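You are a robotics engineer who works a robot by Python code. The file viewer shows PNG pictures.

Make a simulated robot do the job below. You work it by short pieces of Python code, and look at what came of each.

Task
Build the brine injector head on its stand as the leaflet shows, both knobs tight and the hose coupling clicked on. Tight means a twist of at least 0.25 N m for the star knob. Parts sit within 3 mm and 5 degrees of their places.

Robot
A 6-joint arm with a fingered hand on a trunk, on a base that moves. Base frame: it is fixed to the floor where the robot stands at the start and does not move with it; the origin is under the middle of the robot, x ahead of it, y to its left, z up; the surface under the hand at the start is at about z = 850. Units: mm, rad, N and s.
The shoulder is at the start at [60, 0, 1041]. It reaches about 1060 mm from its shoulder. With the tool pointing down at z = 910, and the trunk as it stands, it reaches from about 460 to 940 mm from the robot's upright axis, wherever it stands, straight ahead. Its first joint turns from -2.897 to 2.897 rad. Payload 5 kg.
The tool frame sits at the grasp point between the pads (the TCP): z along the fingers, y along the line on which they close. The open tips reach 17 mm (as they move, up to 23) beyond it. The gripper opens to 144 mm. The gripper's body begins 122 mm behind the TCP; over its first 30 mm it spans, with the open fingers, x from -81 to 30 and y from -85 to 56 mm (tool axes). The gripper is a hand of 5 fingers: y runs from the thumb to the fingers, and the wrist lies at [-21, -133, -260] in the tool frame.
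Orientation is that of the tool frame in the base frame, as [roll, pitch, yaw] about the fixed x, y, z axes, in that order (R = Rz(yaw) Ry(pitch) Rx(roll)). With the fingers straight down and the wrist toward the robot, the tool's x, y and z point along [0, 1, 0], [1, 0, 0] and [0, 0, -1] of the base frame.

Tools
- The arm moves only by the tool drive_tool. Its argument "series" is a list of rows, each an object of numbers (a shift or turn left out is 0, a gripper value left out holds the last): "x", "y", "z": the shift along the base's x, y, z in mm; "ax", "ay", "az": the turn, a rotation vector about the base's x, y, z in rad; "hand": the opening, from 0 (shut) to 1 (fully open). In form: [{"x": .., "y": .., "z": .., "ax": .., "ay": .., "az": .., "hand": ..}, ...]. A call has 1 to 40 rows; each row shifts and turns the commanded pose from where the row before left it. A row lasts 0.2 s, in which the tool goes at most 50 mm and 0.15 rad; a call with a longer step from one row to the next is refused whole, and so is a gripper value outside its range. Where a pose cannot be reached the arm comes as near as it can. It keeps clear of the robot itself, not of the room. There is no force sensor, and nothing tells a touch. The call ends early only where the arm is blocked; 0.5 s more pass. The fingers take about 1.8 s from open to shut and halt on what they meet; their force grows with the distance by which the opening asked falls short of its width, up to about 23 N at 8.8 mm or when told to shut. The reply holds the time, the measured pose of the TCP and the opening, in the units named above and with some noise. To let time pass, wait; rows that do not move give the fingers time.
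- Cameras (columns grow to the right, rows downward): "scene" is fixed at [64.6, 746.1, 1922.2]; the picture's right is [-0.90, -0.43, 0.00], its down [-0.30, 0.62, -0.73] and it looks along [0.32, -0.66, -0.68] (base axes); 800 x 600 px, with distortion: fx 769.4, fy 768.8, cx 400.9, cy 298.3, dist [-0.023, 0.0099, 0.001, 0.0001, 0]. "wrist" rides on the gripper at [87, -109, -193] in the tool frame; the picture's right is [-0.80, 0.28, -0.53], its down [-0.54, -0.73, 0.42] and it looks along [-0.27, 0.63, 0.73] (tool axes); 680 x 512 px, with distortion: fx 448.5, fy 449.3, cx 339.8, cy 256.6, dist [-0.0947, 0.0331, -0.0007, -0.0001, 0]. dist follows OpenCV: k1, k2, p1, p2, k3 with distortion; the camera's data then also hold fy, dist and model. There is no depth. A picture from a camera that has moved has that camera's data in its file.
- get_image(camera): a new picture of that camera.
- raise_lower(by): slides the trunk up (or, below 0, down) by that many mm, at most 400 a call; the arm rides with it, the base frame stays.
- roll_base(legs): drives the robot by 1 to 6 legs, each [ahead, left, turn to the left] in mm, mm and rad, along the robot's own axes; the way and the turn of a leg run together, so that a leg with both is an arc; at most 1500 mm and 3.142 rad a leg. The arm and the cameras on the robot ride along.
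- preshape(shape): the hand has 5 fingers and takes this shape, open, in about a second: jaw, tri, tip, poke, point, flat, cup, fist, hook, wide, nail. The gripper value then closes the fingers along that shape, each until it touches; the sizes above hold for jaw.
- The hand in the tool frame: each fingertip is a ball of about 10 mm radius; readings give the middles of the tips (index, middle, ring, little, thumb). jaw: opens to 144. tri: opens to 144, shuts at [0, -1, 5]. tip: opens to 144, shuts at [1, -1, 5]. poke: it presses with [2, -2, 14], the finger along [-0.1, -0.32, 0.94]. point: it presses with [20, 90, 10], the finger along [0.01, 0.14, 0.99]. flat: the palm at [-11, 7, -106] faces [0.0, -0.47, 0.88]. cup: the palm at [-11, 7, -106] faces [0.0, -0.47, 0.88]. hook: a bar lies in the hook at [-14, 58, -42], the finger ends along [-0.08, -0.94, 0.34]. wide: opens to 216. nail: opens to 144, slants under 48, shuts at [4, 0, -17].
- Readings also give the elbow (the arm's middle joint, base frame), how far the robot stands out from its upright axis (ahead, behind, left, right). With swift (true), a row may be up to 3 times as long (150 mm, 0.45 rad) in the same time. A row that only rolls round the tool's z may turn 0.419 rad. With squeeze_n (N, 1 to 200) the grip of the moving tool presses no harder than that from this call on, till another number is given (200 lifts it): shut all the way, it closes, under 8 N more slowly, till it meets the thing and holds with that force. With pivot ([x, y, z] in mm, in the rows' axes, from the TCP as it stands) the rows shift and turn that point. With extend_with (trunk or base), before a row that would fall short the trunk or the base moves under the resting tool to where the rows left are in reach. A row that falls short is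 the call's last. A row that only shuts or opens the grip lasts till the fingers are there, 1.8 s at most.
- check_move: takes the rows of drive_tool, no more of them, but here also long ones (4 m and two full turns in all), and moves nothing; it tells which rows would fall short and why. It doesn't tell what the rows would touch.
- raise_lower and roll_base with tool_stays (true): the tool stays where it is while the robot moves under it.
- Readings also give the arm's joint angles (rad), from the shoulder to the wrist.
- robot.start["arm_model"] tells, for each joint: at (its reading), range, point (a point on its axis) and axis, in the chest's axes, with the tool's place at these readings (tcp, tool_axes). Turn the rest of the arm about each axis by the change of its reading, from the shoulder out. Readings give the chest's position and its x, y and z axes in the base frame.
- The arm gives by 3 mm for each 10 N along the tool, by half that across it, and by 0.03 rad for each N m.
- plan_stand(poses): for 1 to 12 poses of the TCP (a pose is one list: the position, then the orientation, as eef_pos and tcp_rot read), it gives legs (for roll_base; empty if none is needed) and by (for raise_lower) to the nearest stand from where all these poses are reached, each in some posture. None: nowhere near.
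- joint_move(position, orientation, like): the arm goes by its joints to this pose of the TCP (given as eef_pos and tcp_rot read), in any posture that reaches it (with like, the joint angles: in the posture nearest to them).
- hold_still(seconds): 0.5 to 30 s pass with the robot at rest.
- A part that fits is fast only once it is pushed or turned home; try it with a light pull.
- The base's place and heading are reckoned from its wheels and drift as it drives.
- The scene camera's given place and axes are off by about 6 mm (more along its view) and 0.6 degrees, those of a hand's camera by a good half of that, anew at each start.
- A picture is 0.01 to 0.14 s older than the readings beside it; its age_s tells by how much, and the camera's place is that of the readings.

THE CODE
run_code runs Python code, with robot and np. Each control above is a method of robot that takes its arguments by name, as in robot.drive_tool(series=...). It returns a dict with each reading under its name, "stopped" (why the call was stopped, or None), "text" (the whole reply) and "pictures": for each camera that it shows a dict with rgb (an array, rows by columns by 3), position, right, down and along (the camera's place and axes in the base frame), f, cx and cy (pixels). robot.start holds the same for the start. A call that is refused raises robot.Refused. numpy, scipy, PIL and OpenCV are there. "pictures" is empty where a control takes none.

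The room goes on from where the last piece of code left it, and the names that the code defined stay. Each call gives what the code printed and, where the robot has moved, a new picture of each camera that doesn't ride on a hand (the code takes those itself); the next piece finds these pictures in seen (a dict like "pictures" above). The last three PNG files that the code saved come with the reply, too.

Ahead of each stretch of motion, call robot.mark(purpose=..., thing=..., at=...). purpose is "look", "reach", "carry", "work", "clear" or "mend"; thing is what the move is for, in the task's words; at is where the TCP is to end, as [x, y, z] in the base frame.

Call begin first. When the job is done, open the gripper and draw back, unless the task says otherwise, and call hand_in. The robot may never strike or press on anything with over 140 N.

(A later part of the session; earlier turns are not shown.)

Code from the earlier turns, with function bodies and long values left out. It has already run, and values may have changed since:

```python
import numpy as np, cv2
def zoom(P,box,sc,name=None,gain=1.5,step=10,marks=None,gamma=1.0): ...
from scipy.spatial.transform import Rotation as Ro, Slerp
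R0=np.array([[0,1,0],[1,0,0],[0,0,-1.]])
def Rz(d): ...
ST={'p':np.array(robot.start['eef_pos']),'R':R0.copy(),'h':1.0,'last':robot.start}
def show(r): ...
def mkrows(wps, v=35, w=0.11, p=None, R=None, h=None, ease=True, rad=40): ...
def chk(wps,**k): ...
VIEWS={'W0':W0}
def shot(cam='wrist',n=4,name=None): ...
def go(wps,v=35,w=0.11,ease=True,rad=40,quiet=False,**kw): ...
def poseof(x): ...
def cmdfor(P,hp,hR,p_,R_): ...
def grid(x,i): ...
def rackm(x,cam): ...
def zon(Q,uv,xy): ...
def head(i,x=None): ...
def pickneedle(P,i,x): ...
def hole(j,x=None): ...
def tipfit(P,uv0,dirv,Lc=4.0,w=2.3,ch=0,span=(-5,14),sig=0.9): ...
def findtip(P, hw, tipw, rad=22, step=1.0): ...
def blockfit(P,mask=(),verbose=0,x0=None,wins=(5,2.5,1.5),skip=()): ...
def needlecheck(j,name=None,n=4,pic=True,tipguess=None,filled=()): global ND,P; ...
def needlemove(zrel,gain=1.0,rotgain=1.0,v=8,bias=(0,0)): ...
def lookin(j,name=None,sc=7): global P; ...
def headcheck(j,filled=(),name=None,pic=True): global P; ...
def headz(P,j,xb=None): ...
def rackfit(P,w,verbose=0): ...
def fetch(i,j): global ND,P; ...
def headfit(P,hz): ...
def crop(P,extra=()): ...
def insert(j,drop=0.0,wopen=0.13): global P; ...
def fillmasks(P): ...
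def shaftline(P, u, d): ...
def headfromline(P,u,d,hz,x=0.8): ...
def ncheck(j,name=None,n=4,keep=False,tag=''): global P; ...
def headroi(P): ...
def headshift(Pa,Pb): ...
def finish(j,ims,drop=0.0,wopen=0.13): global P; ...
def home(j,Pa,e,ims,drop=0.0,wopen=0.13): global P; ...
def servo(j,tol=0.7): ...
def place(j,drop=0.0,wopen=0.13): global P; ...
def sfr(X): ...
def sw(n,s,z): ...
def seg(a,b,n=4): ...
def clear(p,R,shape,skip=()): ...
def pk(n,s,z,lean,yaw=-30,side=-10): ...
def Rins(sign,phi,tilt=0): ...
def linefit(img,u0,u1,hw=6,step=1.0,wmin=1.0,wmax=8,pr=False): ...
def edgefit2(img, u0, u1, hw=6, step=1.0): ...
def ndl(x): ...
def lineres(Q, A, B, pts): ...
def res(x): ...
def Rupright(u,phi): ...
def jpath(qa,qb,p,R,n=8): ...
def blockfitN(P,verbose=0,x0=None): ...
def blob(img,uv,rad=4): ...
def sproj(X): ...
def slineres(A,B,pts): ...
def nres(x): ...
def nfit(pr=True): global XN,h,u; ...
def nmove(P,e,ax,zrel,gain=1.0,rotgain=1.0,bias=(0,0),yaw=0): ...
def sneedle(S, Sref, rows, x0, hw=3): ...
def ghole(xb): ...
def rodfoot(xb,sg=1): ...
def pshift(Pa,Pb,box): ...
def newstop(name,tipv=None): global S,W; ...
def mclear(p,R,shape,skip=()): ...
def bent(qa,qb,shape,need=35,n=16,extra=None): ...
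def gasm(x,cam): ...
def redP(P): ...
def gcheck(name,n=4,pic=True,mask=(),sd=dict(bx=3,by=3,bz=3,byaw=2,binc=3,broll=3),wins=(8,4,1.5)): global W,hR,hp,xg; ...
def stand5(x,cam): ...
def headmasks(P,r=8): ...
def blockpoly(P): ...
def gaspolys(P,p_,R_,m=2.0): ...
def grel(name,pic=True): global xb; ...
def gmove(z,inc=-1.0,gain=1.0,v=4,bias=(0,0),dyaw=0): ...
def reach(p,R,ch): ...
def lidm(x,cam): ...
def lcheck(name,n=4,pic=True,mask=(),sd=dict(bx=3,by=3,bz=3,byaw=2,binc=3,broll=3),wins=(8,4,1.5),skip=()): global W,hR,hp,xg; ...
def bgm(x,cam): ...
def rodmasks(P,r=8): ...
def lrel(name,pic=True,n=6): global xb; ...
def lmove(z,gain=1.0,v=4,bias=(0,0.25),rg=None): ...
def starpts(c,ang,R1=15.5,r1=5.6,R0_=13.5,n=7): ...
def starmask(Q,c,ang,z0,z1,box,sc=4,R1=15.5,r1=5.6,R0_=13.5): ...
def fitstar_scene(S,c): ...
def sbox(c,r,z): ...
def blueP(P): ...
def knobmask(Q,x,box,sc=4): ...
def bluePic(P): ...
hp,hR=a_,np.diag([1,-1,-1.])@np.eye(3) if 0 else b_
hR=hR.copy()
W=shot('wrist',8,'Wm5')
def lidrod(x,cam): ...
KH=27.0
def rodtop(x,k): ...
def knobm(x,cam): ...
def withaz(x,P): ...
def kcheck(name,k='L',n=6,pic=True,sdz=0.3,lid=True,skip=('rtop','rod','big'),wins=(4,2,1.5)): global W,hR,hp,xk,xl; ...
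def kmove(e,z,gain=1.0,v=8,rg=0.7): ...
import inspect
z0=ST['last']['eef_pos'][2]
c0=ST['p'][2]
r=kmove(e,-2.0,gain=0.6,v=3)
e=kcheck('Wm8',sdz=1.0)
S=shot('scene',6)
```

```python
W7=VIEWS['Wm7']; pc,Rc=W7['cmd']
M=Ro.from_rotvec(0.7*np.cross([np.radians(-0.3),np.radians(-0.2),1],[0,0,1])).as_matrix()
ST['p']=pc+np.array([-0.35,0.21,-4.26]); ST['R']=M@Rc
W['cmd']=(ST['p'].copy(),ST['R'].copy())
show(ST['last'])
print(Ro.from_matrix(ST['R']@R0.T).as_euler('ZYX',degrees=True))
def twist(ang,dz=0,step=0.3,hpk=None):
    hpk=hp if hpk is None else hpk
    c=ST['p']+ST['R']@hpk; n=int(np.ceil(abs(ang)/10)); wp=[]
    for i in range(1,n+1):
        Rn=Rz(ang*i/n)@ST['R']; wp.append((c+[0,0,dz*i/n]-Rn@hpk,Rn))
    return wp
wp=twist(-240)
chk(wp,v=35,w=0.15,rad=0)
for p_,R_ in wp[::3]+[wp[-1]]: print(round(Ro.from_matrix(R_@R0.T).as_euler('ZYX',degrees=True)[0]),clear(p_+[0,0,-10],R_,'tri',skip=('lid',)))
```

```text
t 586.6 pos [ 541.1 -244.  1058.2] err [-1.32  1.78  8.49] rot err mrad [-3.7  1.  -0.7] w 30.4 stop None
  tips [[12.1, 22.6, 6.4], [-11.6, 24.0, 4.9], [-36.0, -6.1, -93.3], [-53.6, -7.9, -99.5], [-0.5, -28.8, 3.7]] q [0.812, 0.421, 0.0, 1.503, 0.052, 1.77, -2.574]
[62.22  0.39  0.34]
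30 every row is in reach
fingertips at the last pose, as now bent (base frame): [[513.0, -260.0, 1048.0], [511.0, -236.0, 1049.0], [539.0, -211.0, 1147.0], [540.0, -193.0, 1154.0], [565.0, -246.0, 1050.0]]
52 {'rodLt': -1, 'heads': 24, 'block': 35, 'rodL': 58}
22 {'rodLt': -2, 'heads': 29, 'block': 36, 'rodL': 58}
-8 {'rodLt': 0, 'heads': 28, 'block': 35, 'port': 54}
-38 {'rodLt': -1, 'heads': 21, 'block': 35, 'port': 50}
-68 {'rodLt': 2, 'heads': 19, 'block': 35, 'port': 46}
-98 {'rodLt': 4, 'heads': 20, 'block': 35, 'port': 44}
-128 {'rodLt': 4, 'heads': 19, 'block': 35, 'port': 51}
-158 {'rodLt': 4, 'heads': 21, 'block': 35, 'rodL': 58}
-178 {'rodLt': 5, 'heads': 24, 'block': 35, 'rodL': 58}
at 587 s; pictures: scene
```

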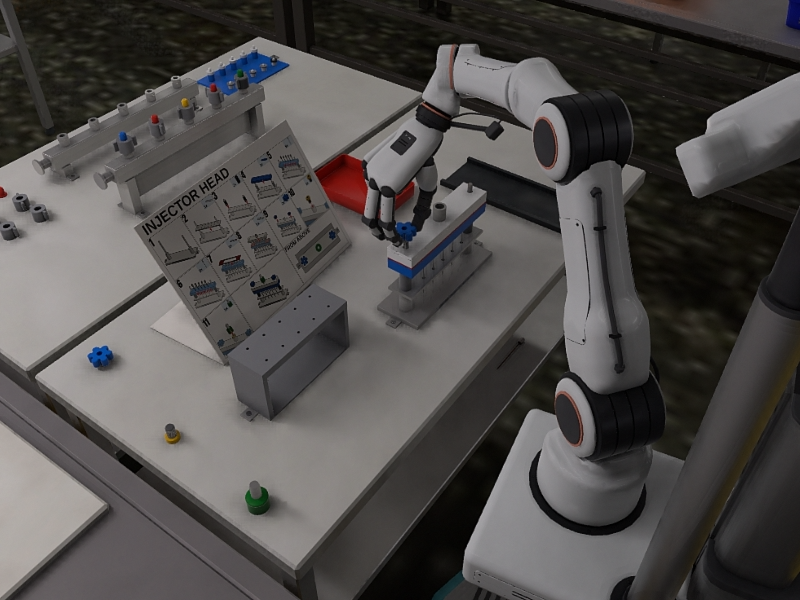

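```python
robot.mark(purpose='work',thing='star knob',at=[541,-244,1056])
_go_src=inspect.getsource(go).replace('>8 or','>14 or').replace('>0.04','>0.06'); exec(_go_src)
r=go(twist(-60,0),v=35,w=0.14,rad=0)
e=kcheck('Wm9',sdz=1.0)
S=shot('scene',6); zoom(S,(375,205,440,265),14,'b.png',gain=1.8)
```

```text
t 588.8 pos [ 543.  -245.9 1053.9] err [-1.53  2.76  4.19] rot err mrad [ 2.2 -1.2  2.5] w 30.9 stop None
  tips [[12.1, 22.6, 6.4], [-11.6, 24.0, 4.9], [-36.0, -6.1, -93.3], [-53.6, -7.9, -99.5], [-0.5, -28.8, 3.7]] q [0.808, 0.077, 0.0, 1.967, 0.463, 0.897, -1.501]
Traceback (most recent call last):
  File "code285", line 4, in <module>
    e=kcheck('Wm9',sdz=1.0)
  File "code279", line 13, in kcheck
    xk,o=efit([dict(P=W,fix=True,mask=[TRIK])],knobm,withaz(x0,W),dict(bx=2,by=2,bz=sdz,byaw=4,binc=2,broll=2),wins=wins,verbose=0); hp,hR=inhand(W,*poseof(xk)); pk_,Rk_=poseof(xk); u_=o[0]['u'][o[0]['ok']]
         ~~~~^^^^^^^^^^^^^^^^^^^^^^^^^^^^^^^^^^^^^^^^^^^^^^^^^^^^^^^^^^^^^^^^^^^^^^^^^^^^^^^^^^^^^^^^^^^^^^^^^^^^^^^^^^^^^^^^^^^^^^
  File "code9", line 12, in corr
    Q=dict(P); R=Rc(P).T; u,_,vt=np.linalg.svd(R); R=u@vt   # columns cam axes
                 ~~^^^
TypeError: 'numpy.ndarray' object is not callable
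at 589 s; pictures: scene
```

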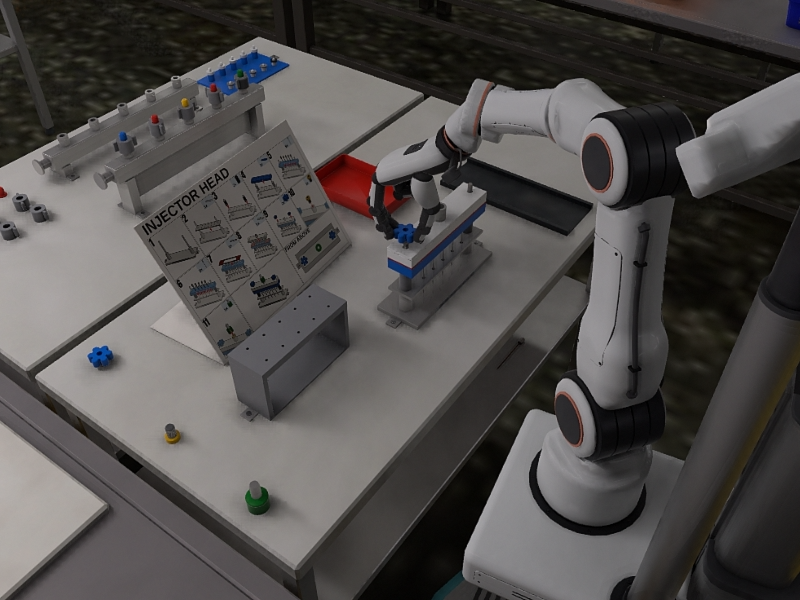

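```python
def Rc(P): return np.array([P['right'],P['down'],P['along']],float)
import types
used=set()
for k,f in list(globals().items()):
    if isinstance(f,types.FunctionType):
        for nm in ('pc','M','W7','z0','c0','twist','wp'):
            if nm in f.__code__.co_names: used.add((k,nm))
print(used)
e=kcheck('Wm9',sdz=1.0)
S=shot('scene',6); zoom(S,(375,205,440,265),14,'b.png',gain=1.8)
```

```text
set()
 hub-rod [-0.75  0.77 -3.22] tilt [ 1.4 -0.7] in hand [ 0.1 -3.6 -4.9] [-34.7  -0.4   1.1] lid [520.5, -353.8, 1016.3, -10.0] 111
at 589 s; pictures: a.png, b.png
```

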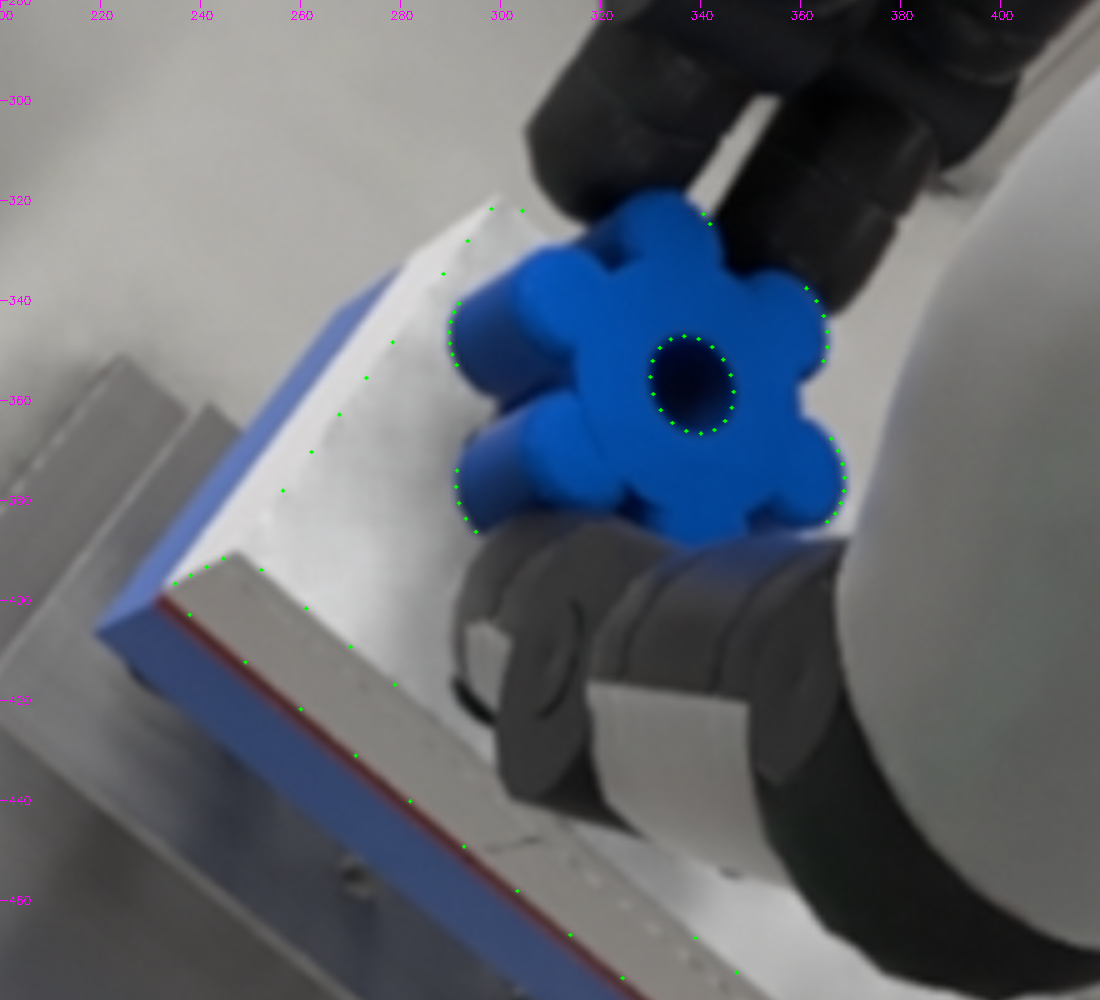

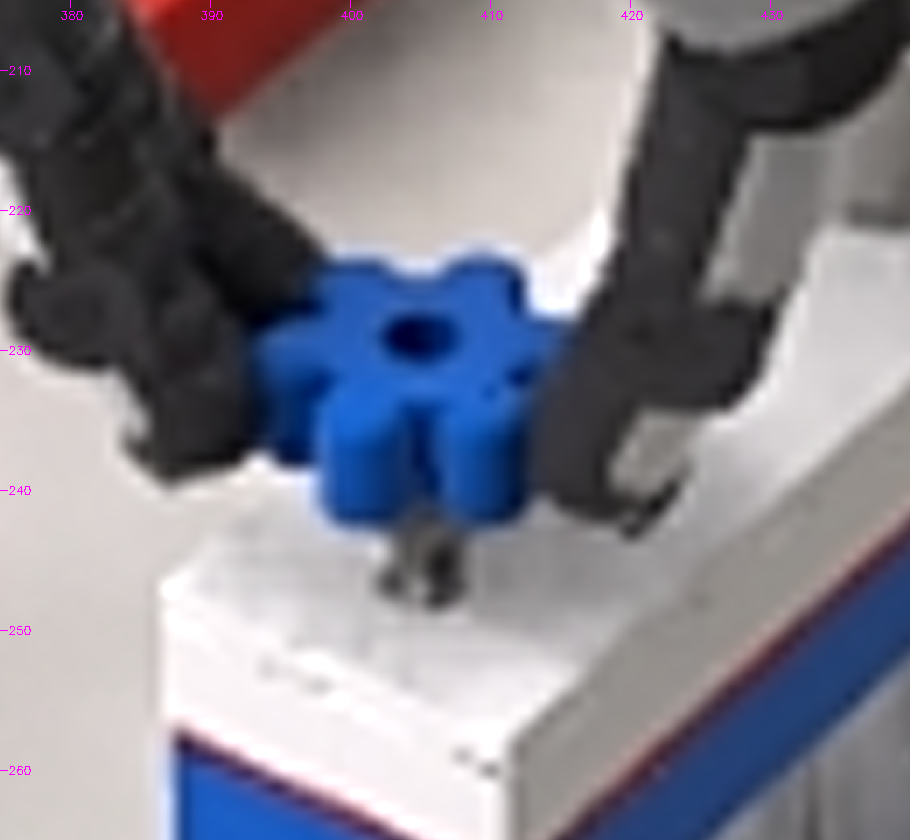

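```python
r=go(twist(-60,-3.5),v=35,w=0.14,rad=0)
e=kcheck('Wm10',sdz=1.0)
S=shot('scene',6); zoom(S,(375,205,440,265),14,'b.png',gain=1.8)
```

```text
t 591.1 pos [ 541.8 -250.1 1051.4] err [-0.98  1.68  5.19] rot err mrad [ 2.1 -0.   5.7] w 30.8 stop None
  tips [[12.1, 22.6, 6.4], [-13.4, 24.1, 6.3], [-36.0, -6.1, -93.3], [-53.6, -7.9, -99.5], [-0.5, -28.8, 3.7]] q [0.518, -0.04, 0.0, 2.103, -0.717, 0.656, 0.721]
 hub-rod [-0.48  2.27 -4.72] tilt [-0.1 -2. ] in hand [-0.3 -3.6 -4.9] [-36.4  -0.2   1.5] lid [520.2, -354.9, 1015.4, -9.9] 68
at 591 s; pictures: scene, a.png, b.png
```

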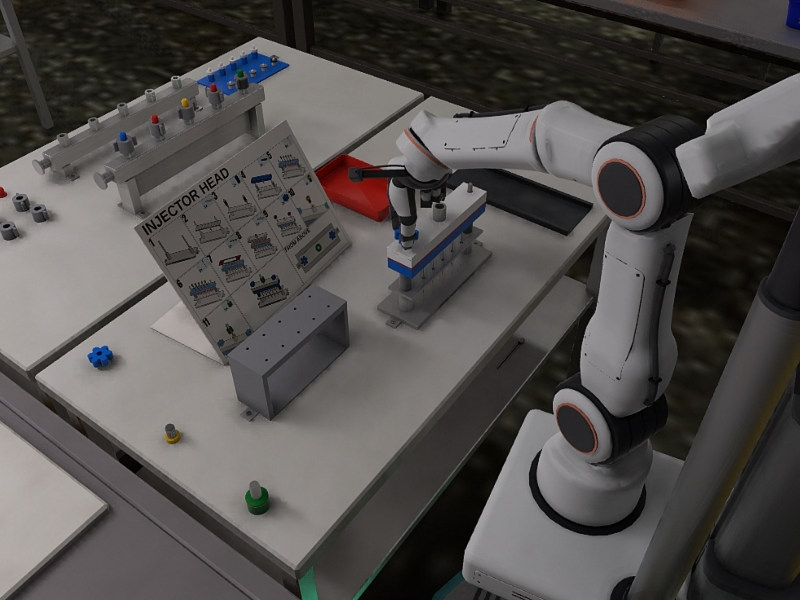

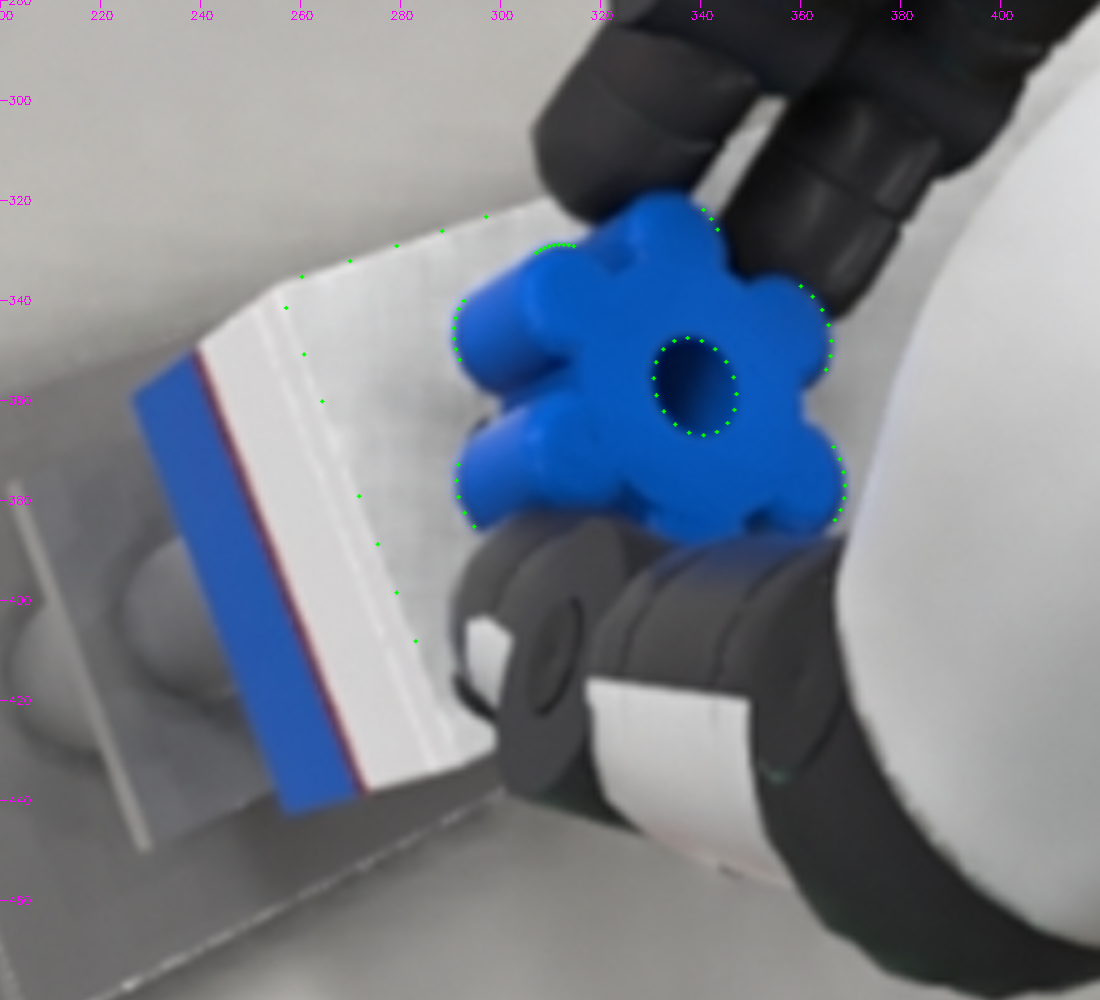

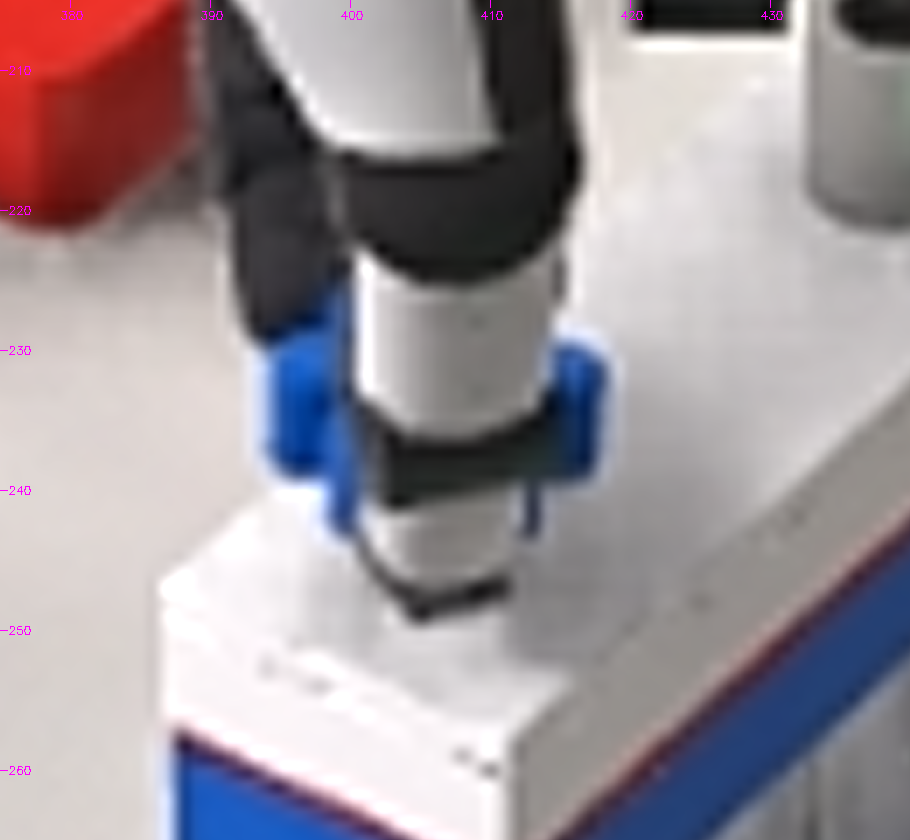

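```python
r=go(twist(-120,-4),v=35,w=0.14,rad=0)
e=kcheck('Wm11',sdz=1.0)
S=shot('scene',6); zoom(S,(375,205,440,265),14,'b.png',gain=1.8)
```

```text
t 595.0 pos [ 535.7 -248.5 1047. ] err [-1.38  0.85  4.79] rot err mrad [-5.1 -0.9 -1.9] w 30.2 stop None
  tips [[12.9, 23.2, 6.6], [-11.2, 25.0, 6.1], [-36.0, -6.1, -93.3], [-53.6, -7.9, -99.5], [-0.4, -28.5, 4.2]] q [0.447, 0.571, 0.0, 1.302, -1.152, 2.325, 1.82]
 hub-rod [ 2.23 -0.09 -9.08] tilt [-1.9  4.4] in hand [-0.6 -2.8 -3.8] [-36.2   2.2   3.3] lid [520.4, -357.3, 1014.2, -9.7] 166
at 595 s; pictures: scene, a.png, b.png
```

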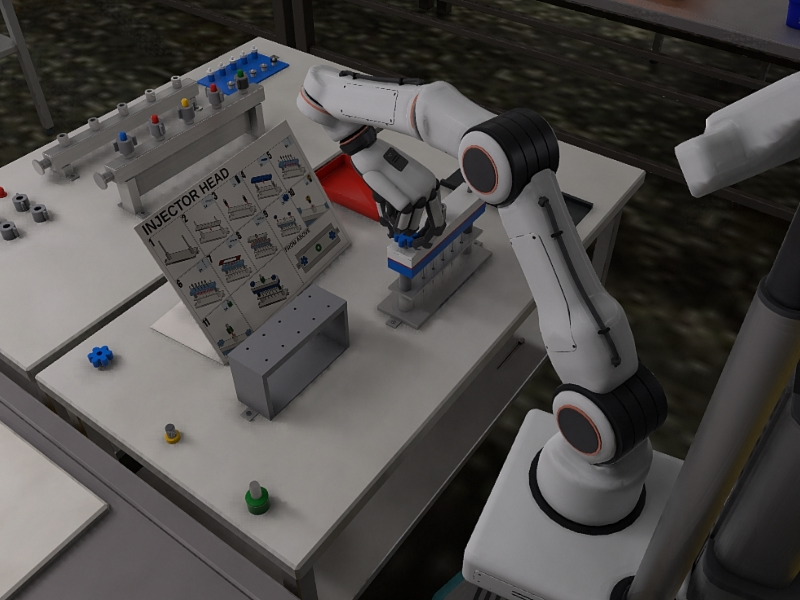

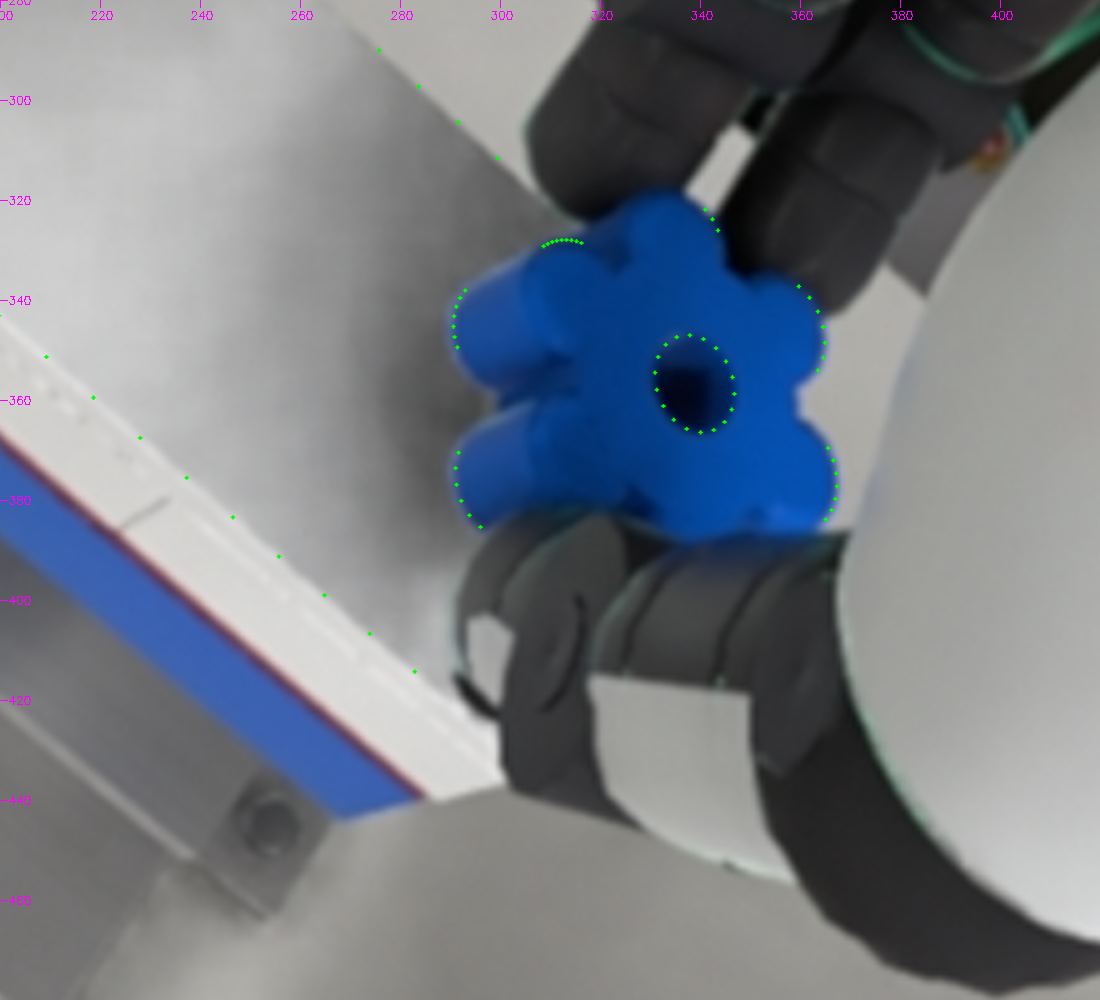

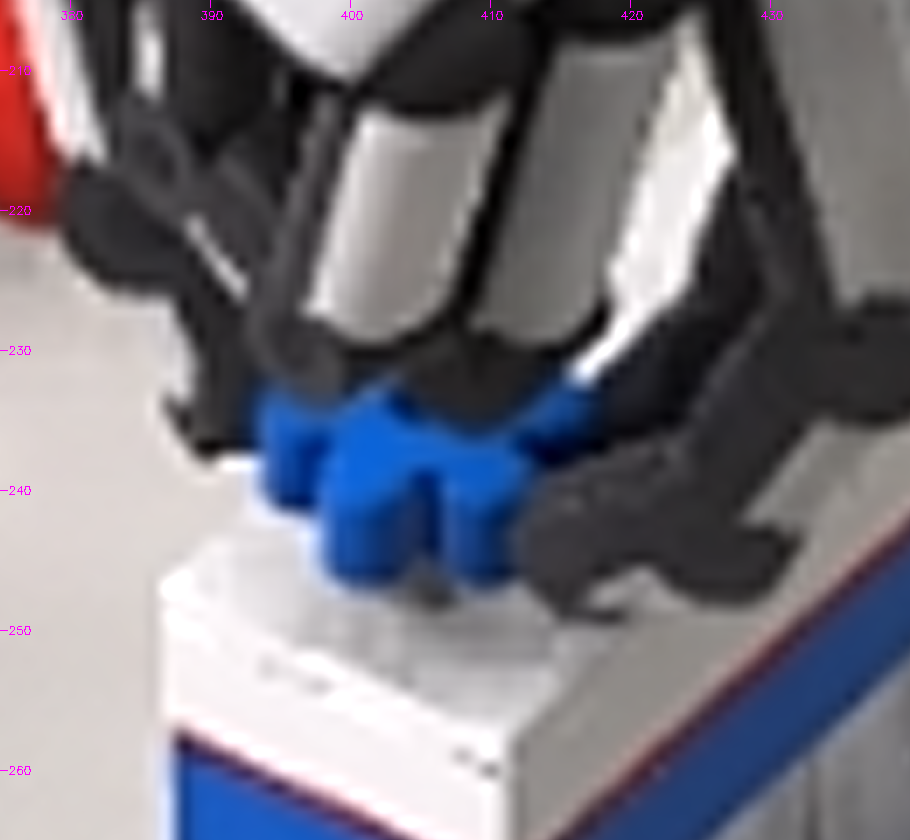

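```python
r=go([(ST['p']+[-1.0,-1.8,-6],None)],v=3)
e=kcheck('Wm12',sdz=1.0)
S=shot('scene',6); zoom(S,(375,205,440,265),14,'b.png',gain=1.8)
```

```text
t 596.0 pos [ 535.5 -249.7 1044.8] err [-0.58  1.45  8.59] rot err mrad [-5.  -2.9 -1.9] w 30.8 stop None
  tips [[13.7, 22.4, 4.6], [-12.7, 23.7, 5.0], [-36.0, -6.1, -93.3], [-53.6, -7.9, -99.5], [0.0, -28.7, 4.1]] q [0.452, 0.571, 0.0, 1.309, -1.14, 2.309, 1.829]
 hub-rod [  1.57   0.56 -10.92] tilt [ 0.4 -0.1] in hand [-0.5 -3.8 -4. ] [-35.8   0.1  -1.1] lid [520.3, -355.1, 1013.8, -9.6] 160
at 596 s; pictures: scene, a.png, b.png
```

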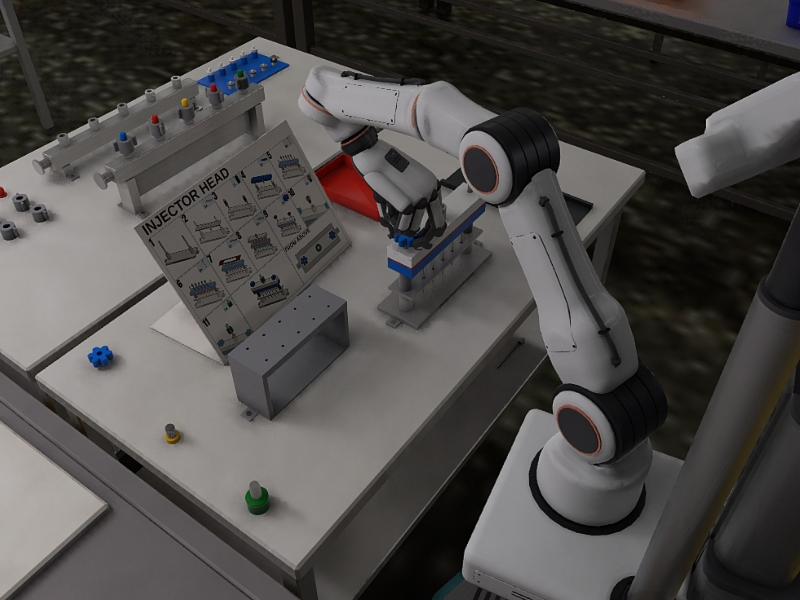

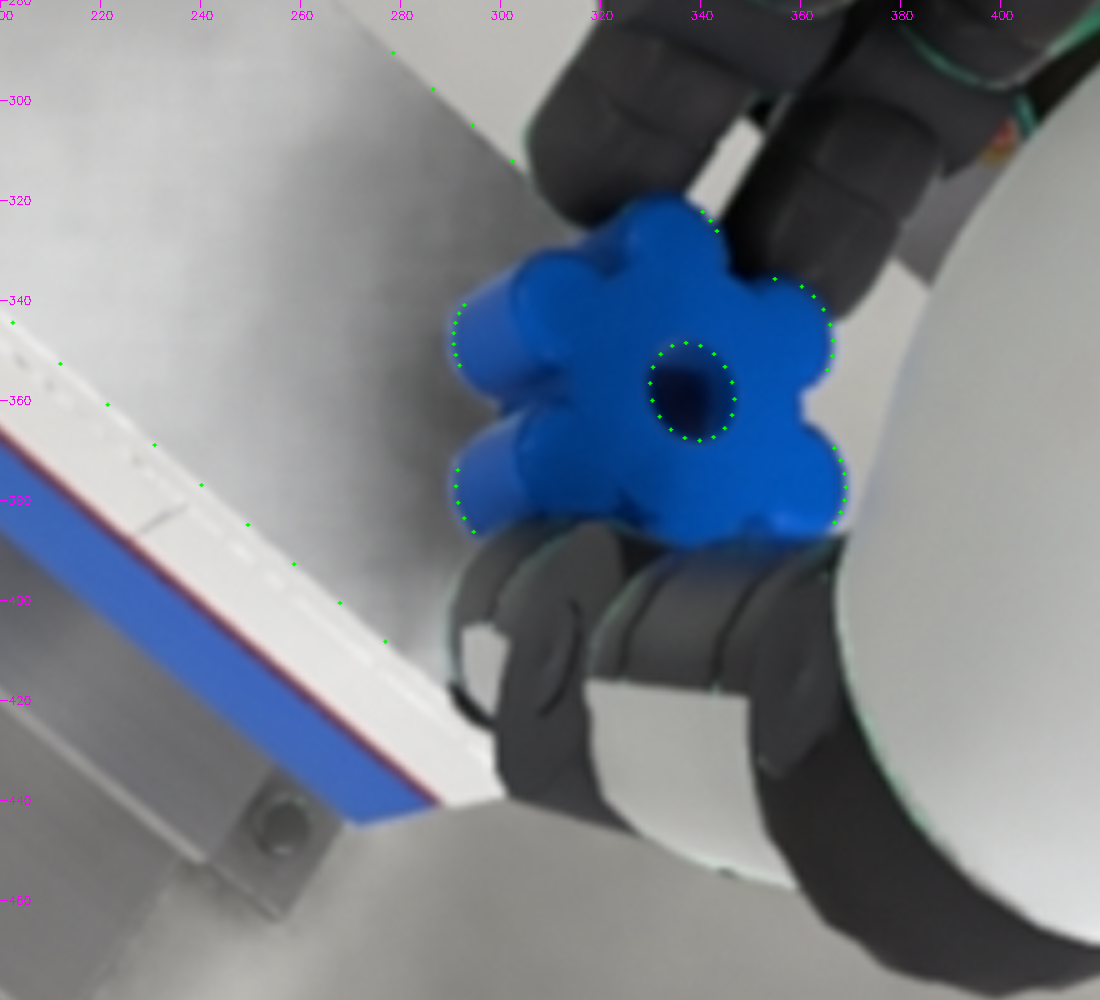

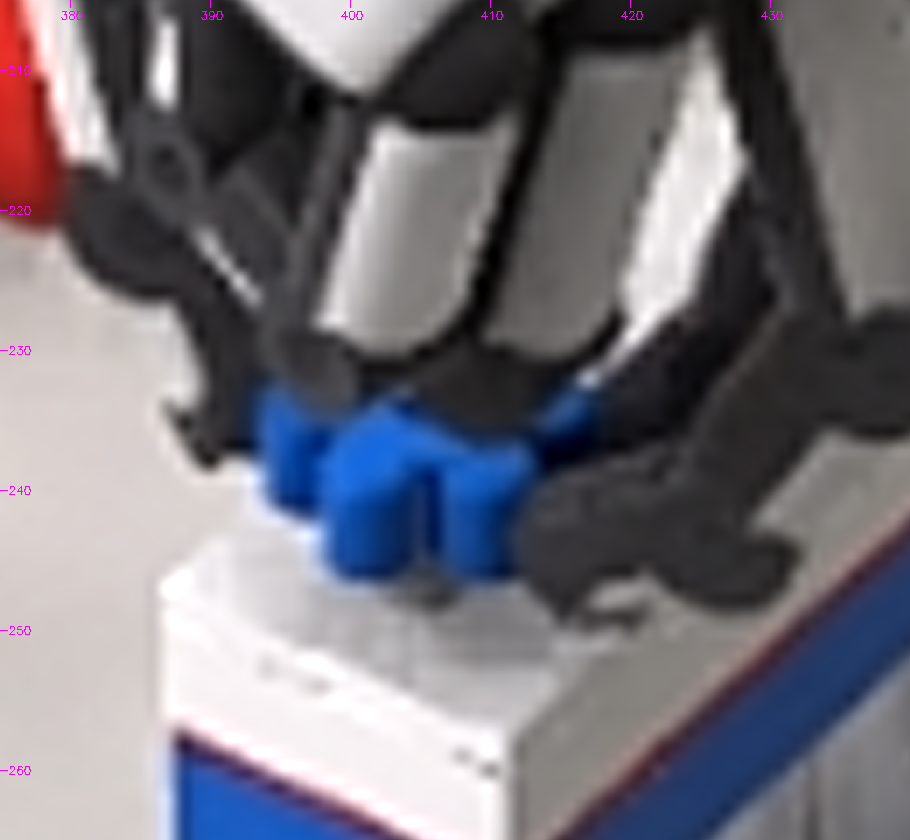

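```python
def yawof(R): return Ro.from_matrix(R@R0.T).as_euler('ZYX',degrees=True)[0]
KS=dict(yaw=62.2-240,c=lambda y: np.array([np.interp(y,[-178,62],[539.9,540.5]),np.interp(y,[-178,62],[-250.5,-249.0])]),off=np.array([0,-3.5,0.]))
def kpose(y,z,off=None):
    R=Rz(y)@R0; off=KS['off'] if off is None else off
    return np.r_[KS['c'](y),z]-R@off,R
def karc(y1,z1,off0,off1,zin=None):
    y0=KS['yaw']; z0=ST['p'][2]; n=int(np.ceil(abs(y1-y0)/5)); wp=[]
    for i in range(1,n+1):
        s=i/n; a=abs(y1-y0)*s; z=z0+(z1-z0)*s if zin is None else z0+zin*min(1,a/15)+(z1-z0-zin)*s
        wp.append(kpose(y0+(y1-y0)*s,z,off0+(off1-off0)*s))
    return wp
def kback(y1,z1,h=0.40):
    robot.drive_tool(series=[dict(hand=h)]); ST['h']=h
    dz=z1-ST['p'][2]; r=go(karc(y1,z1,KS['off']*0.6,KS['off']*0.6,zin=dz),v=35,w=0.145,rad=0,quiet=True); KS['yaw']=y1; return r
def kturn(y1,zin,feed,w=0.145):
    r=go(karc(y1,ST['p'][2]+zin+feed,KS['off'],KS['off'],zin=zin),v=35,w=w,rad=0); KS['yaw']=y1; return r
print(yawof(ST['R']), ST['p'], kpose(KS['yaw'],0)[0])
robot.mark(purpose='work',thing='star knob',at=[542,-246,1044])
r=kback(65,1040.8); show(r)
hp=np.array([0,-2.1,-3.8]); 
e=kcheck('Wm13',sdz=1.0)
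S=shot('scene',6); zoom(S,(375,205,440,265),14,'b.png',gain=1.8)
```

```text
-177.7782717163008 [ 536.08 -251.15 1036.21] [ 536.4  -250.63    0.  ]
t 604.4 pos [ 538.7 -246.1 1045.6] err [-2.69  1.    4.8 ] rot err mrad [-0.2 -4.3  7.7] w 58.7 stop None
  tips [[13.4, 38.9, 5.1], [-12.2, 38.1, 4.8], [-35.5, -9.6, -77.7], [-50.8, -12.1, -88.1], [-0.2, -40.3, 4.4]] q [0.817, 0.447, 0.0, 1.497, 0.042, 1.789, -2.649]
 hub-rod [ -0.76  -0.24 -12.15] tilt [-0.5  0.3] in hand [ 1.6 -2.6 -3.5] [-39.6  -0.3  -0.2] lid [519.9, -354.1, 1015.1, -9.9] 83
at 604 s; pictures: scene, a.png, b.png
```

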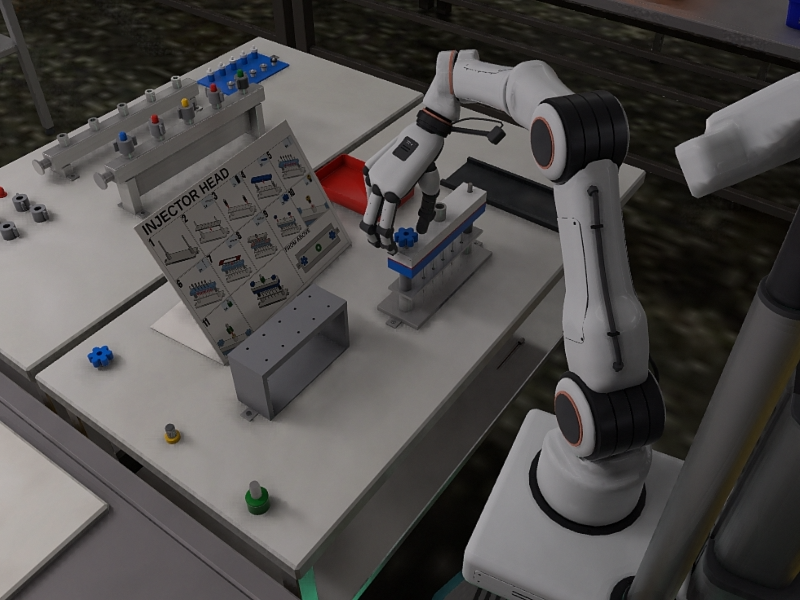

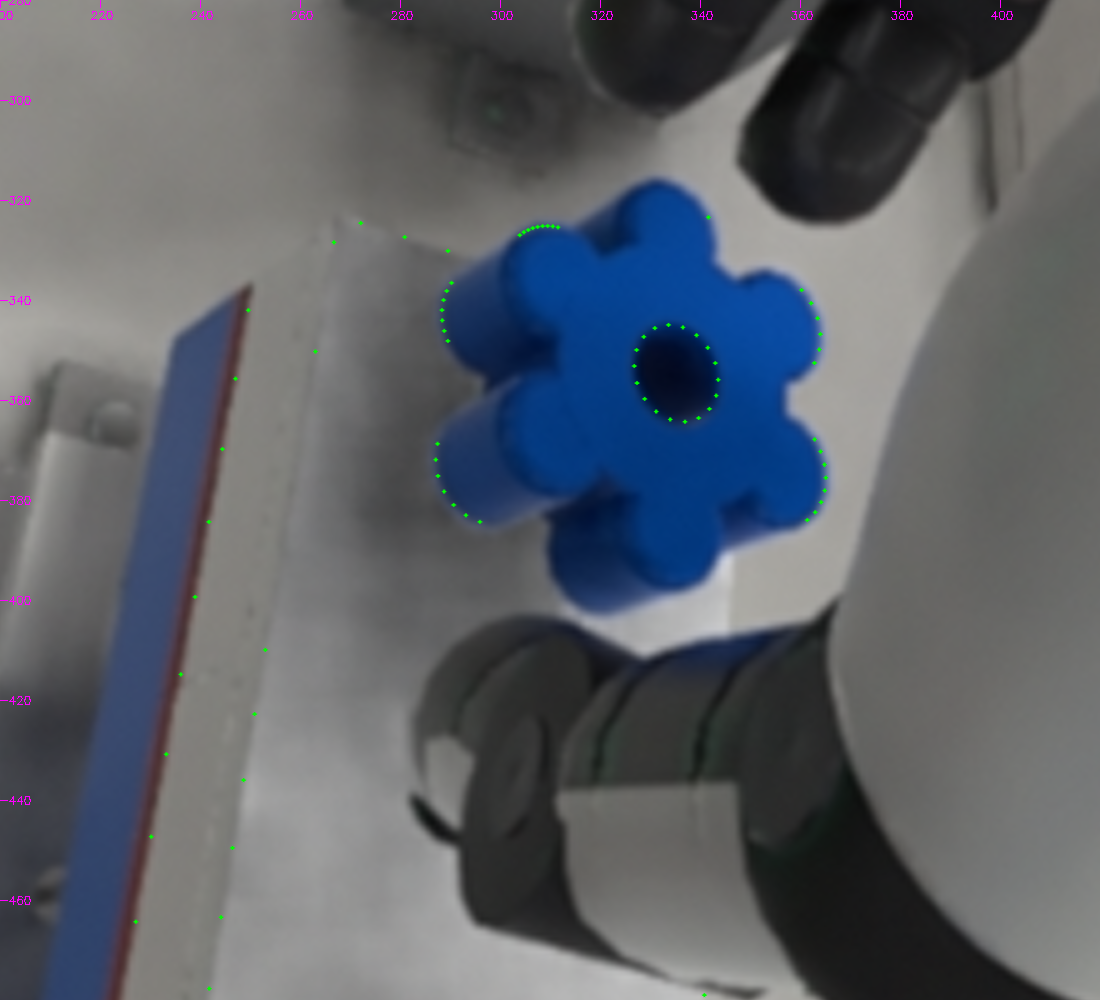

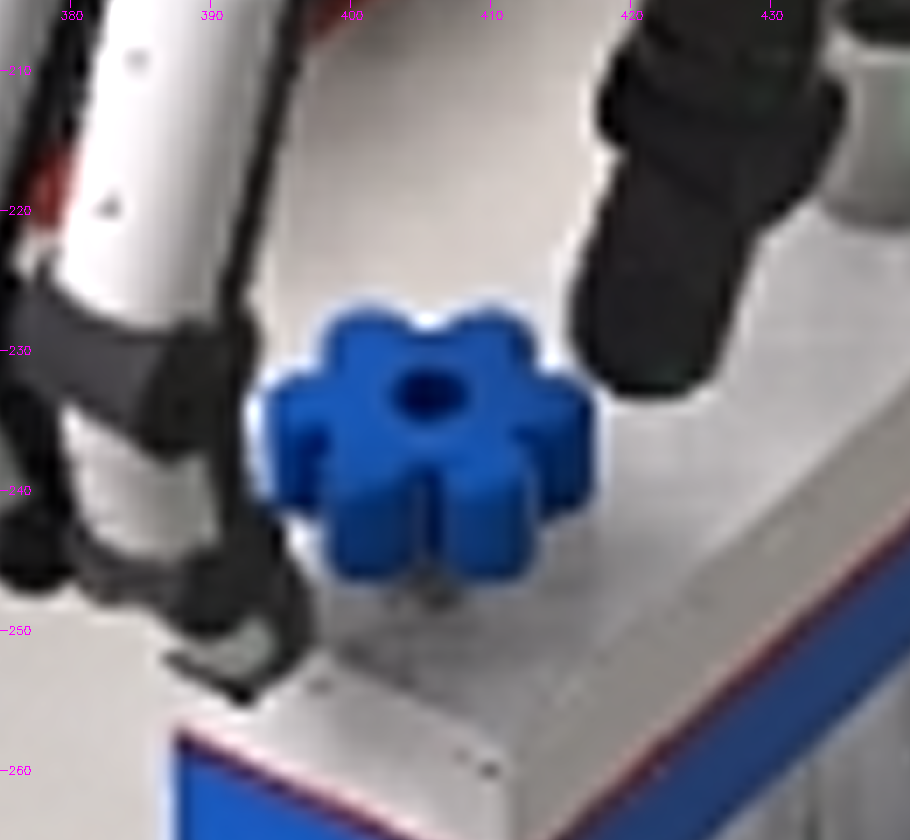

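```python
def kgrip(y,n=12,dxy=(0,0)):
    p_,R_=kpose(y,ST['p'][2]); rows,_,_,_=mkrows([(p_,R_)],ease=False)
    r=robot.drive_tool(series=rows+[dict(hand=0.0)],squeeze_n=n); ST['p'],ST['R'],ST['h']=p_,R_,0.0; KS['yaw']=y; show(r); return r
kgrip(60)
r=kturn(-180,-2.5,-1.0)
hp=np.array([0,-3.5,-3.8]); hR=R0.T@Rz(-35)
e=kcheck('Wm14',sdz=1.0)
S=shot('scene',6); zoom(S,(375,205,440,265),14,'b.png',gain=1.8)
```

```text
t 606.5 pos [ 541.9 -243.4 1045.9] err [-0.35  2.58  5.1 ] rot err mrad [3.2 0.4 5. ] w 32.2 stop None
  tips [[12.6, 23.4, 6.4], [-12.0, 22.7, 5.5], [-34.8, -9.5, -81.1], [-50.6, -10.2, -90.1], [-0.4, -32.1, 4.4]] q [0.822, 0.419, 0.0, 1.539, 0.098, 1.719, -2.557]
t 613.1 pos [ 533.2 -247.8 1044.8] err [-3.2  2.7  7.5] rot err mrad [-4.   0.6 10.8] w 29.2 stop None
  tips [[12.0, 22.3, 6.0], [-12.0, 22.7, 5.5], [-36.8, -7.2, -93.6], [-52.8, -7.5, -100.0], [-0.1, -31.6, 4.2]] q [0.456, 0.583, 0.0, 1.293, -1.15, 2.342, 1.822]
 hub-rod [  1.39   0.61 -12.11] tilt [ 0.2 -0.8] in hand [ 0.4 -4.8 -4.2] [-30.2  -0.7  -0.8] lid [520.2, -356.3, 1015.1, -9.6] 168
at 613 s; pictures: scene, a.png, b.png
```

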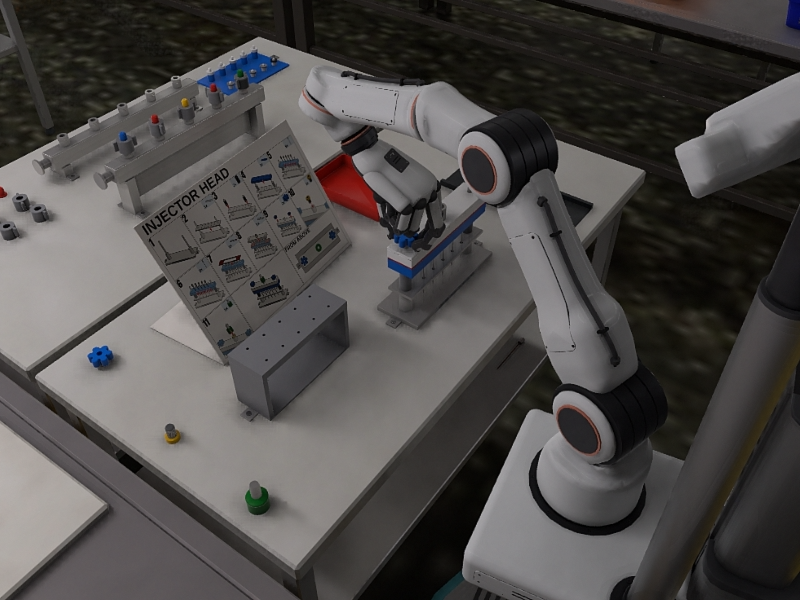

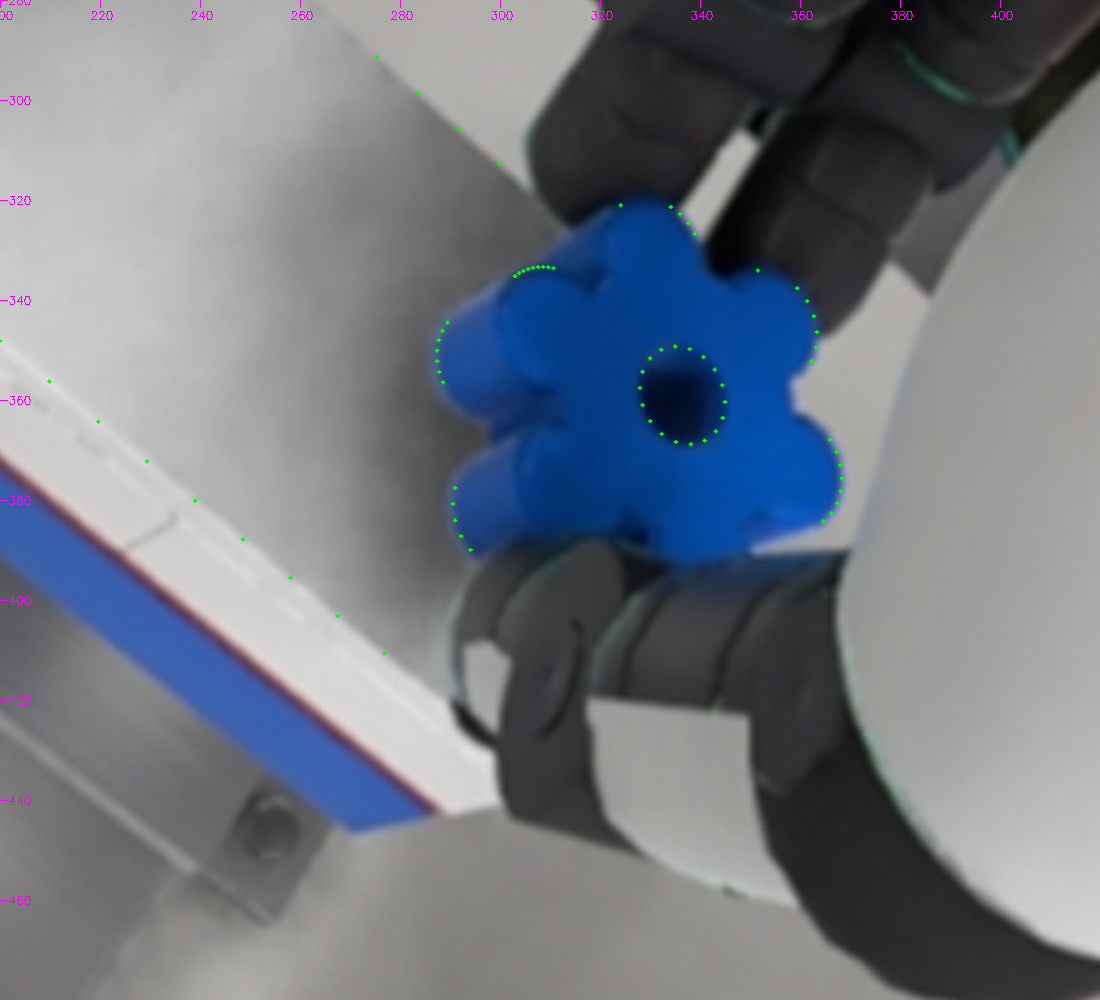

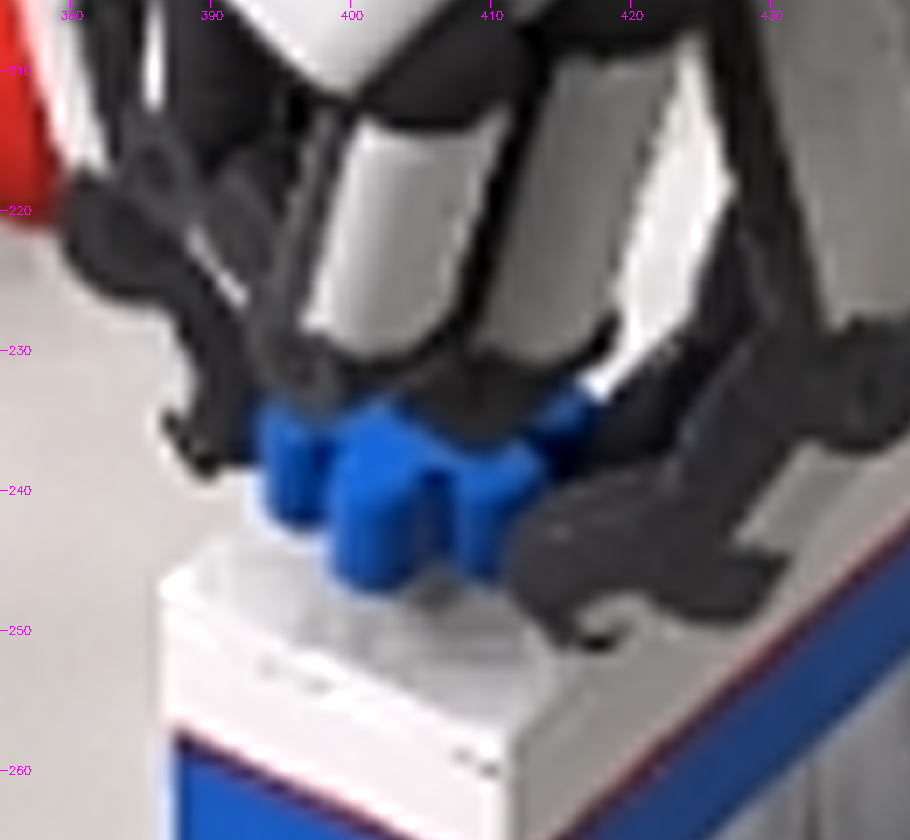

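```python
def bore_px(S,u0):
    g=S['fl'][...,2].astype(float); x0,y0=int(round(u0[0])),int(round(u0[1]))
    sub=g[y0-3:y0+4,x0-4:x0+5]; w_=np.clip(np.percentile(sub,80)*0.9-sub,0,None); yy,xx=np.mgrid[y0-3:y0+4,x0-4:x0+5]
    return np.array([(w_*xx).sum(),(w_*yy).sum()])/w_.sum()
r=kback(61,1039.8); show(r)
hp=np.array([1,-2.1,-3.5]); hR=R0.T@Rz(-31)
e=kcheck('Wm15',sdz=1.0,pic=False)
S=shot('scene',8); zoom(S,(375,205,440,265),14,'b.png',gain=1.8); print(bore_px(S,(405.5,233.5)))
```

```text
t 622.2 pos [ 539.9 -246.4 1045.9] err [-1.62  0.77  6.1 ] rot err mrad [-0.1 -3.4  6.6] w 57.9 stop None
  tips [[12.8, 38.8, 6.0], [-11.5, 39.1, 5.4], [-34.9, -9.8, -77.9], [-52.5, -11.6, -88.8], [-0.5, -39.9, 3.9]] q [0.824, 0.426, 0.0, 1.529, 0.084, 1.737, -2.583]
 hub-rod [ -0.64  -0.02 -13.51] tilt [-0.3  0. ] in hand [ 1.4 -2.3 -2.9] [-31.3  -0.2  -0.1] lid [520.3, -354.2, 1015.2, -9.8] 69
[405.47 233.49]
at 622 s; pictures: scene, b.png
```

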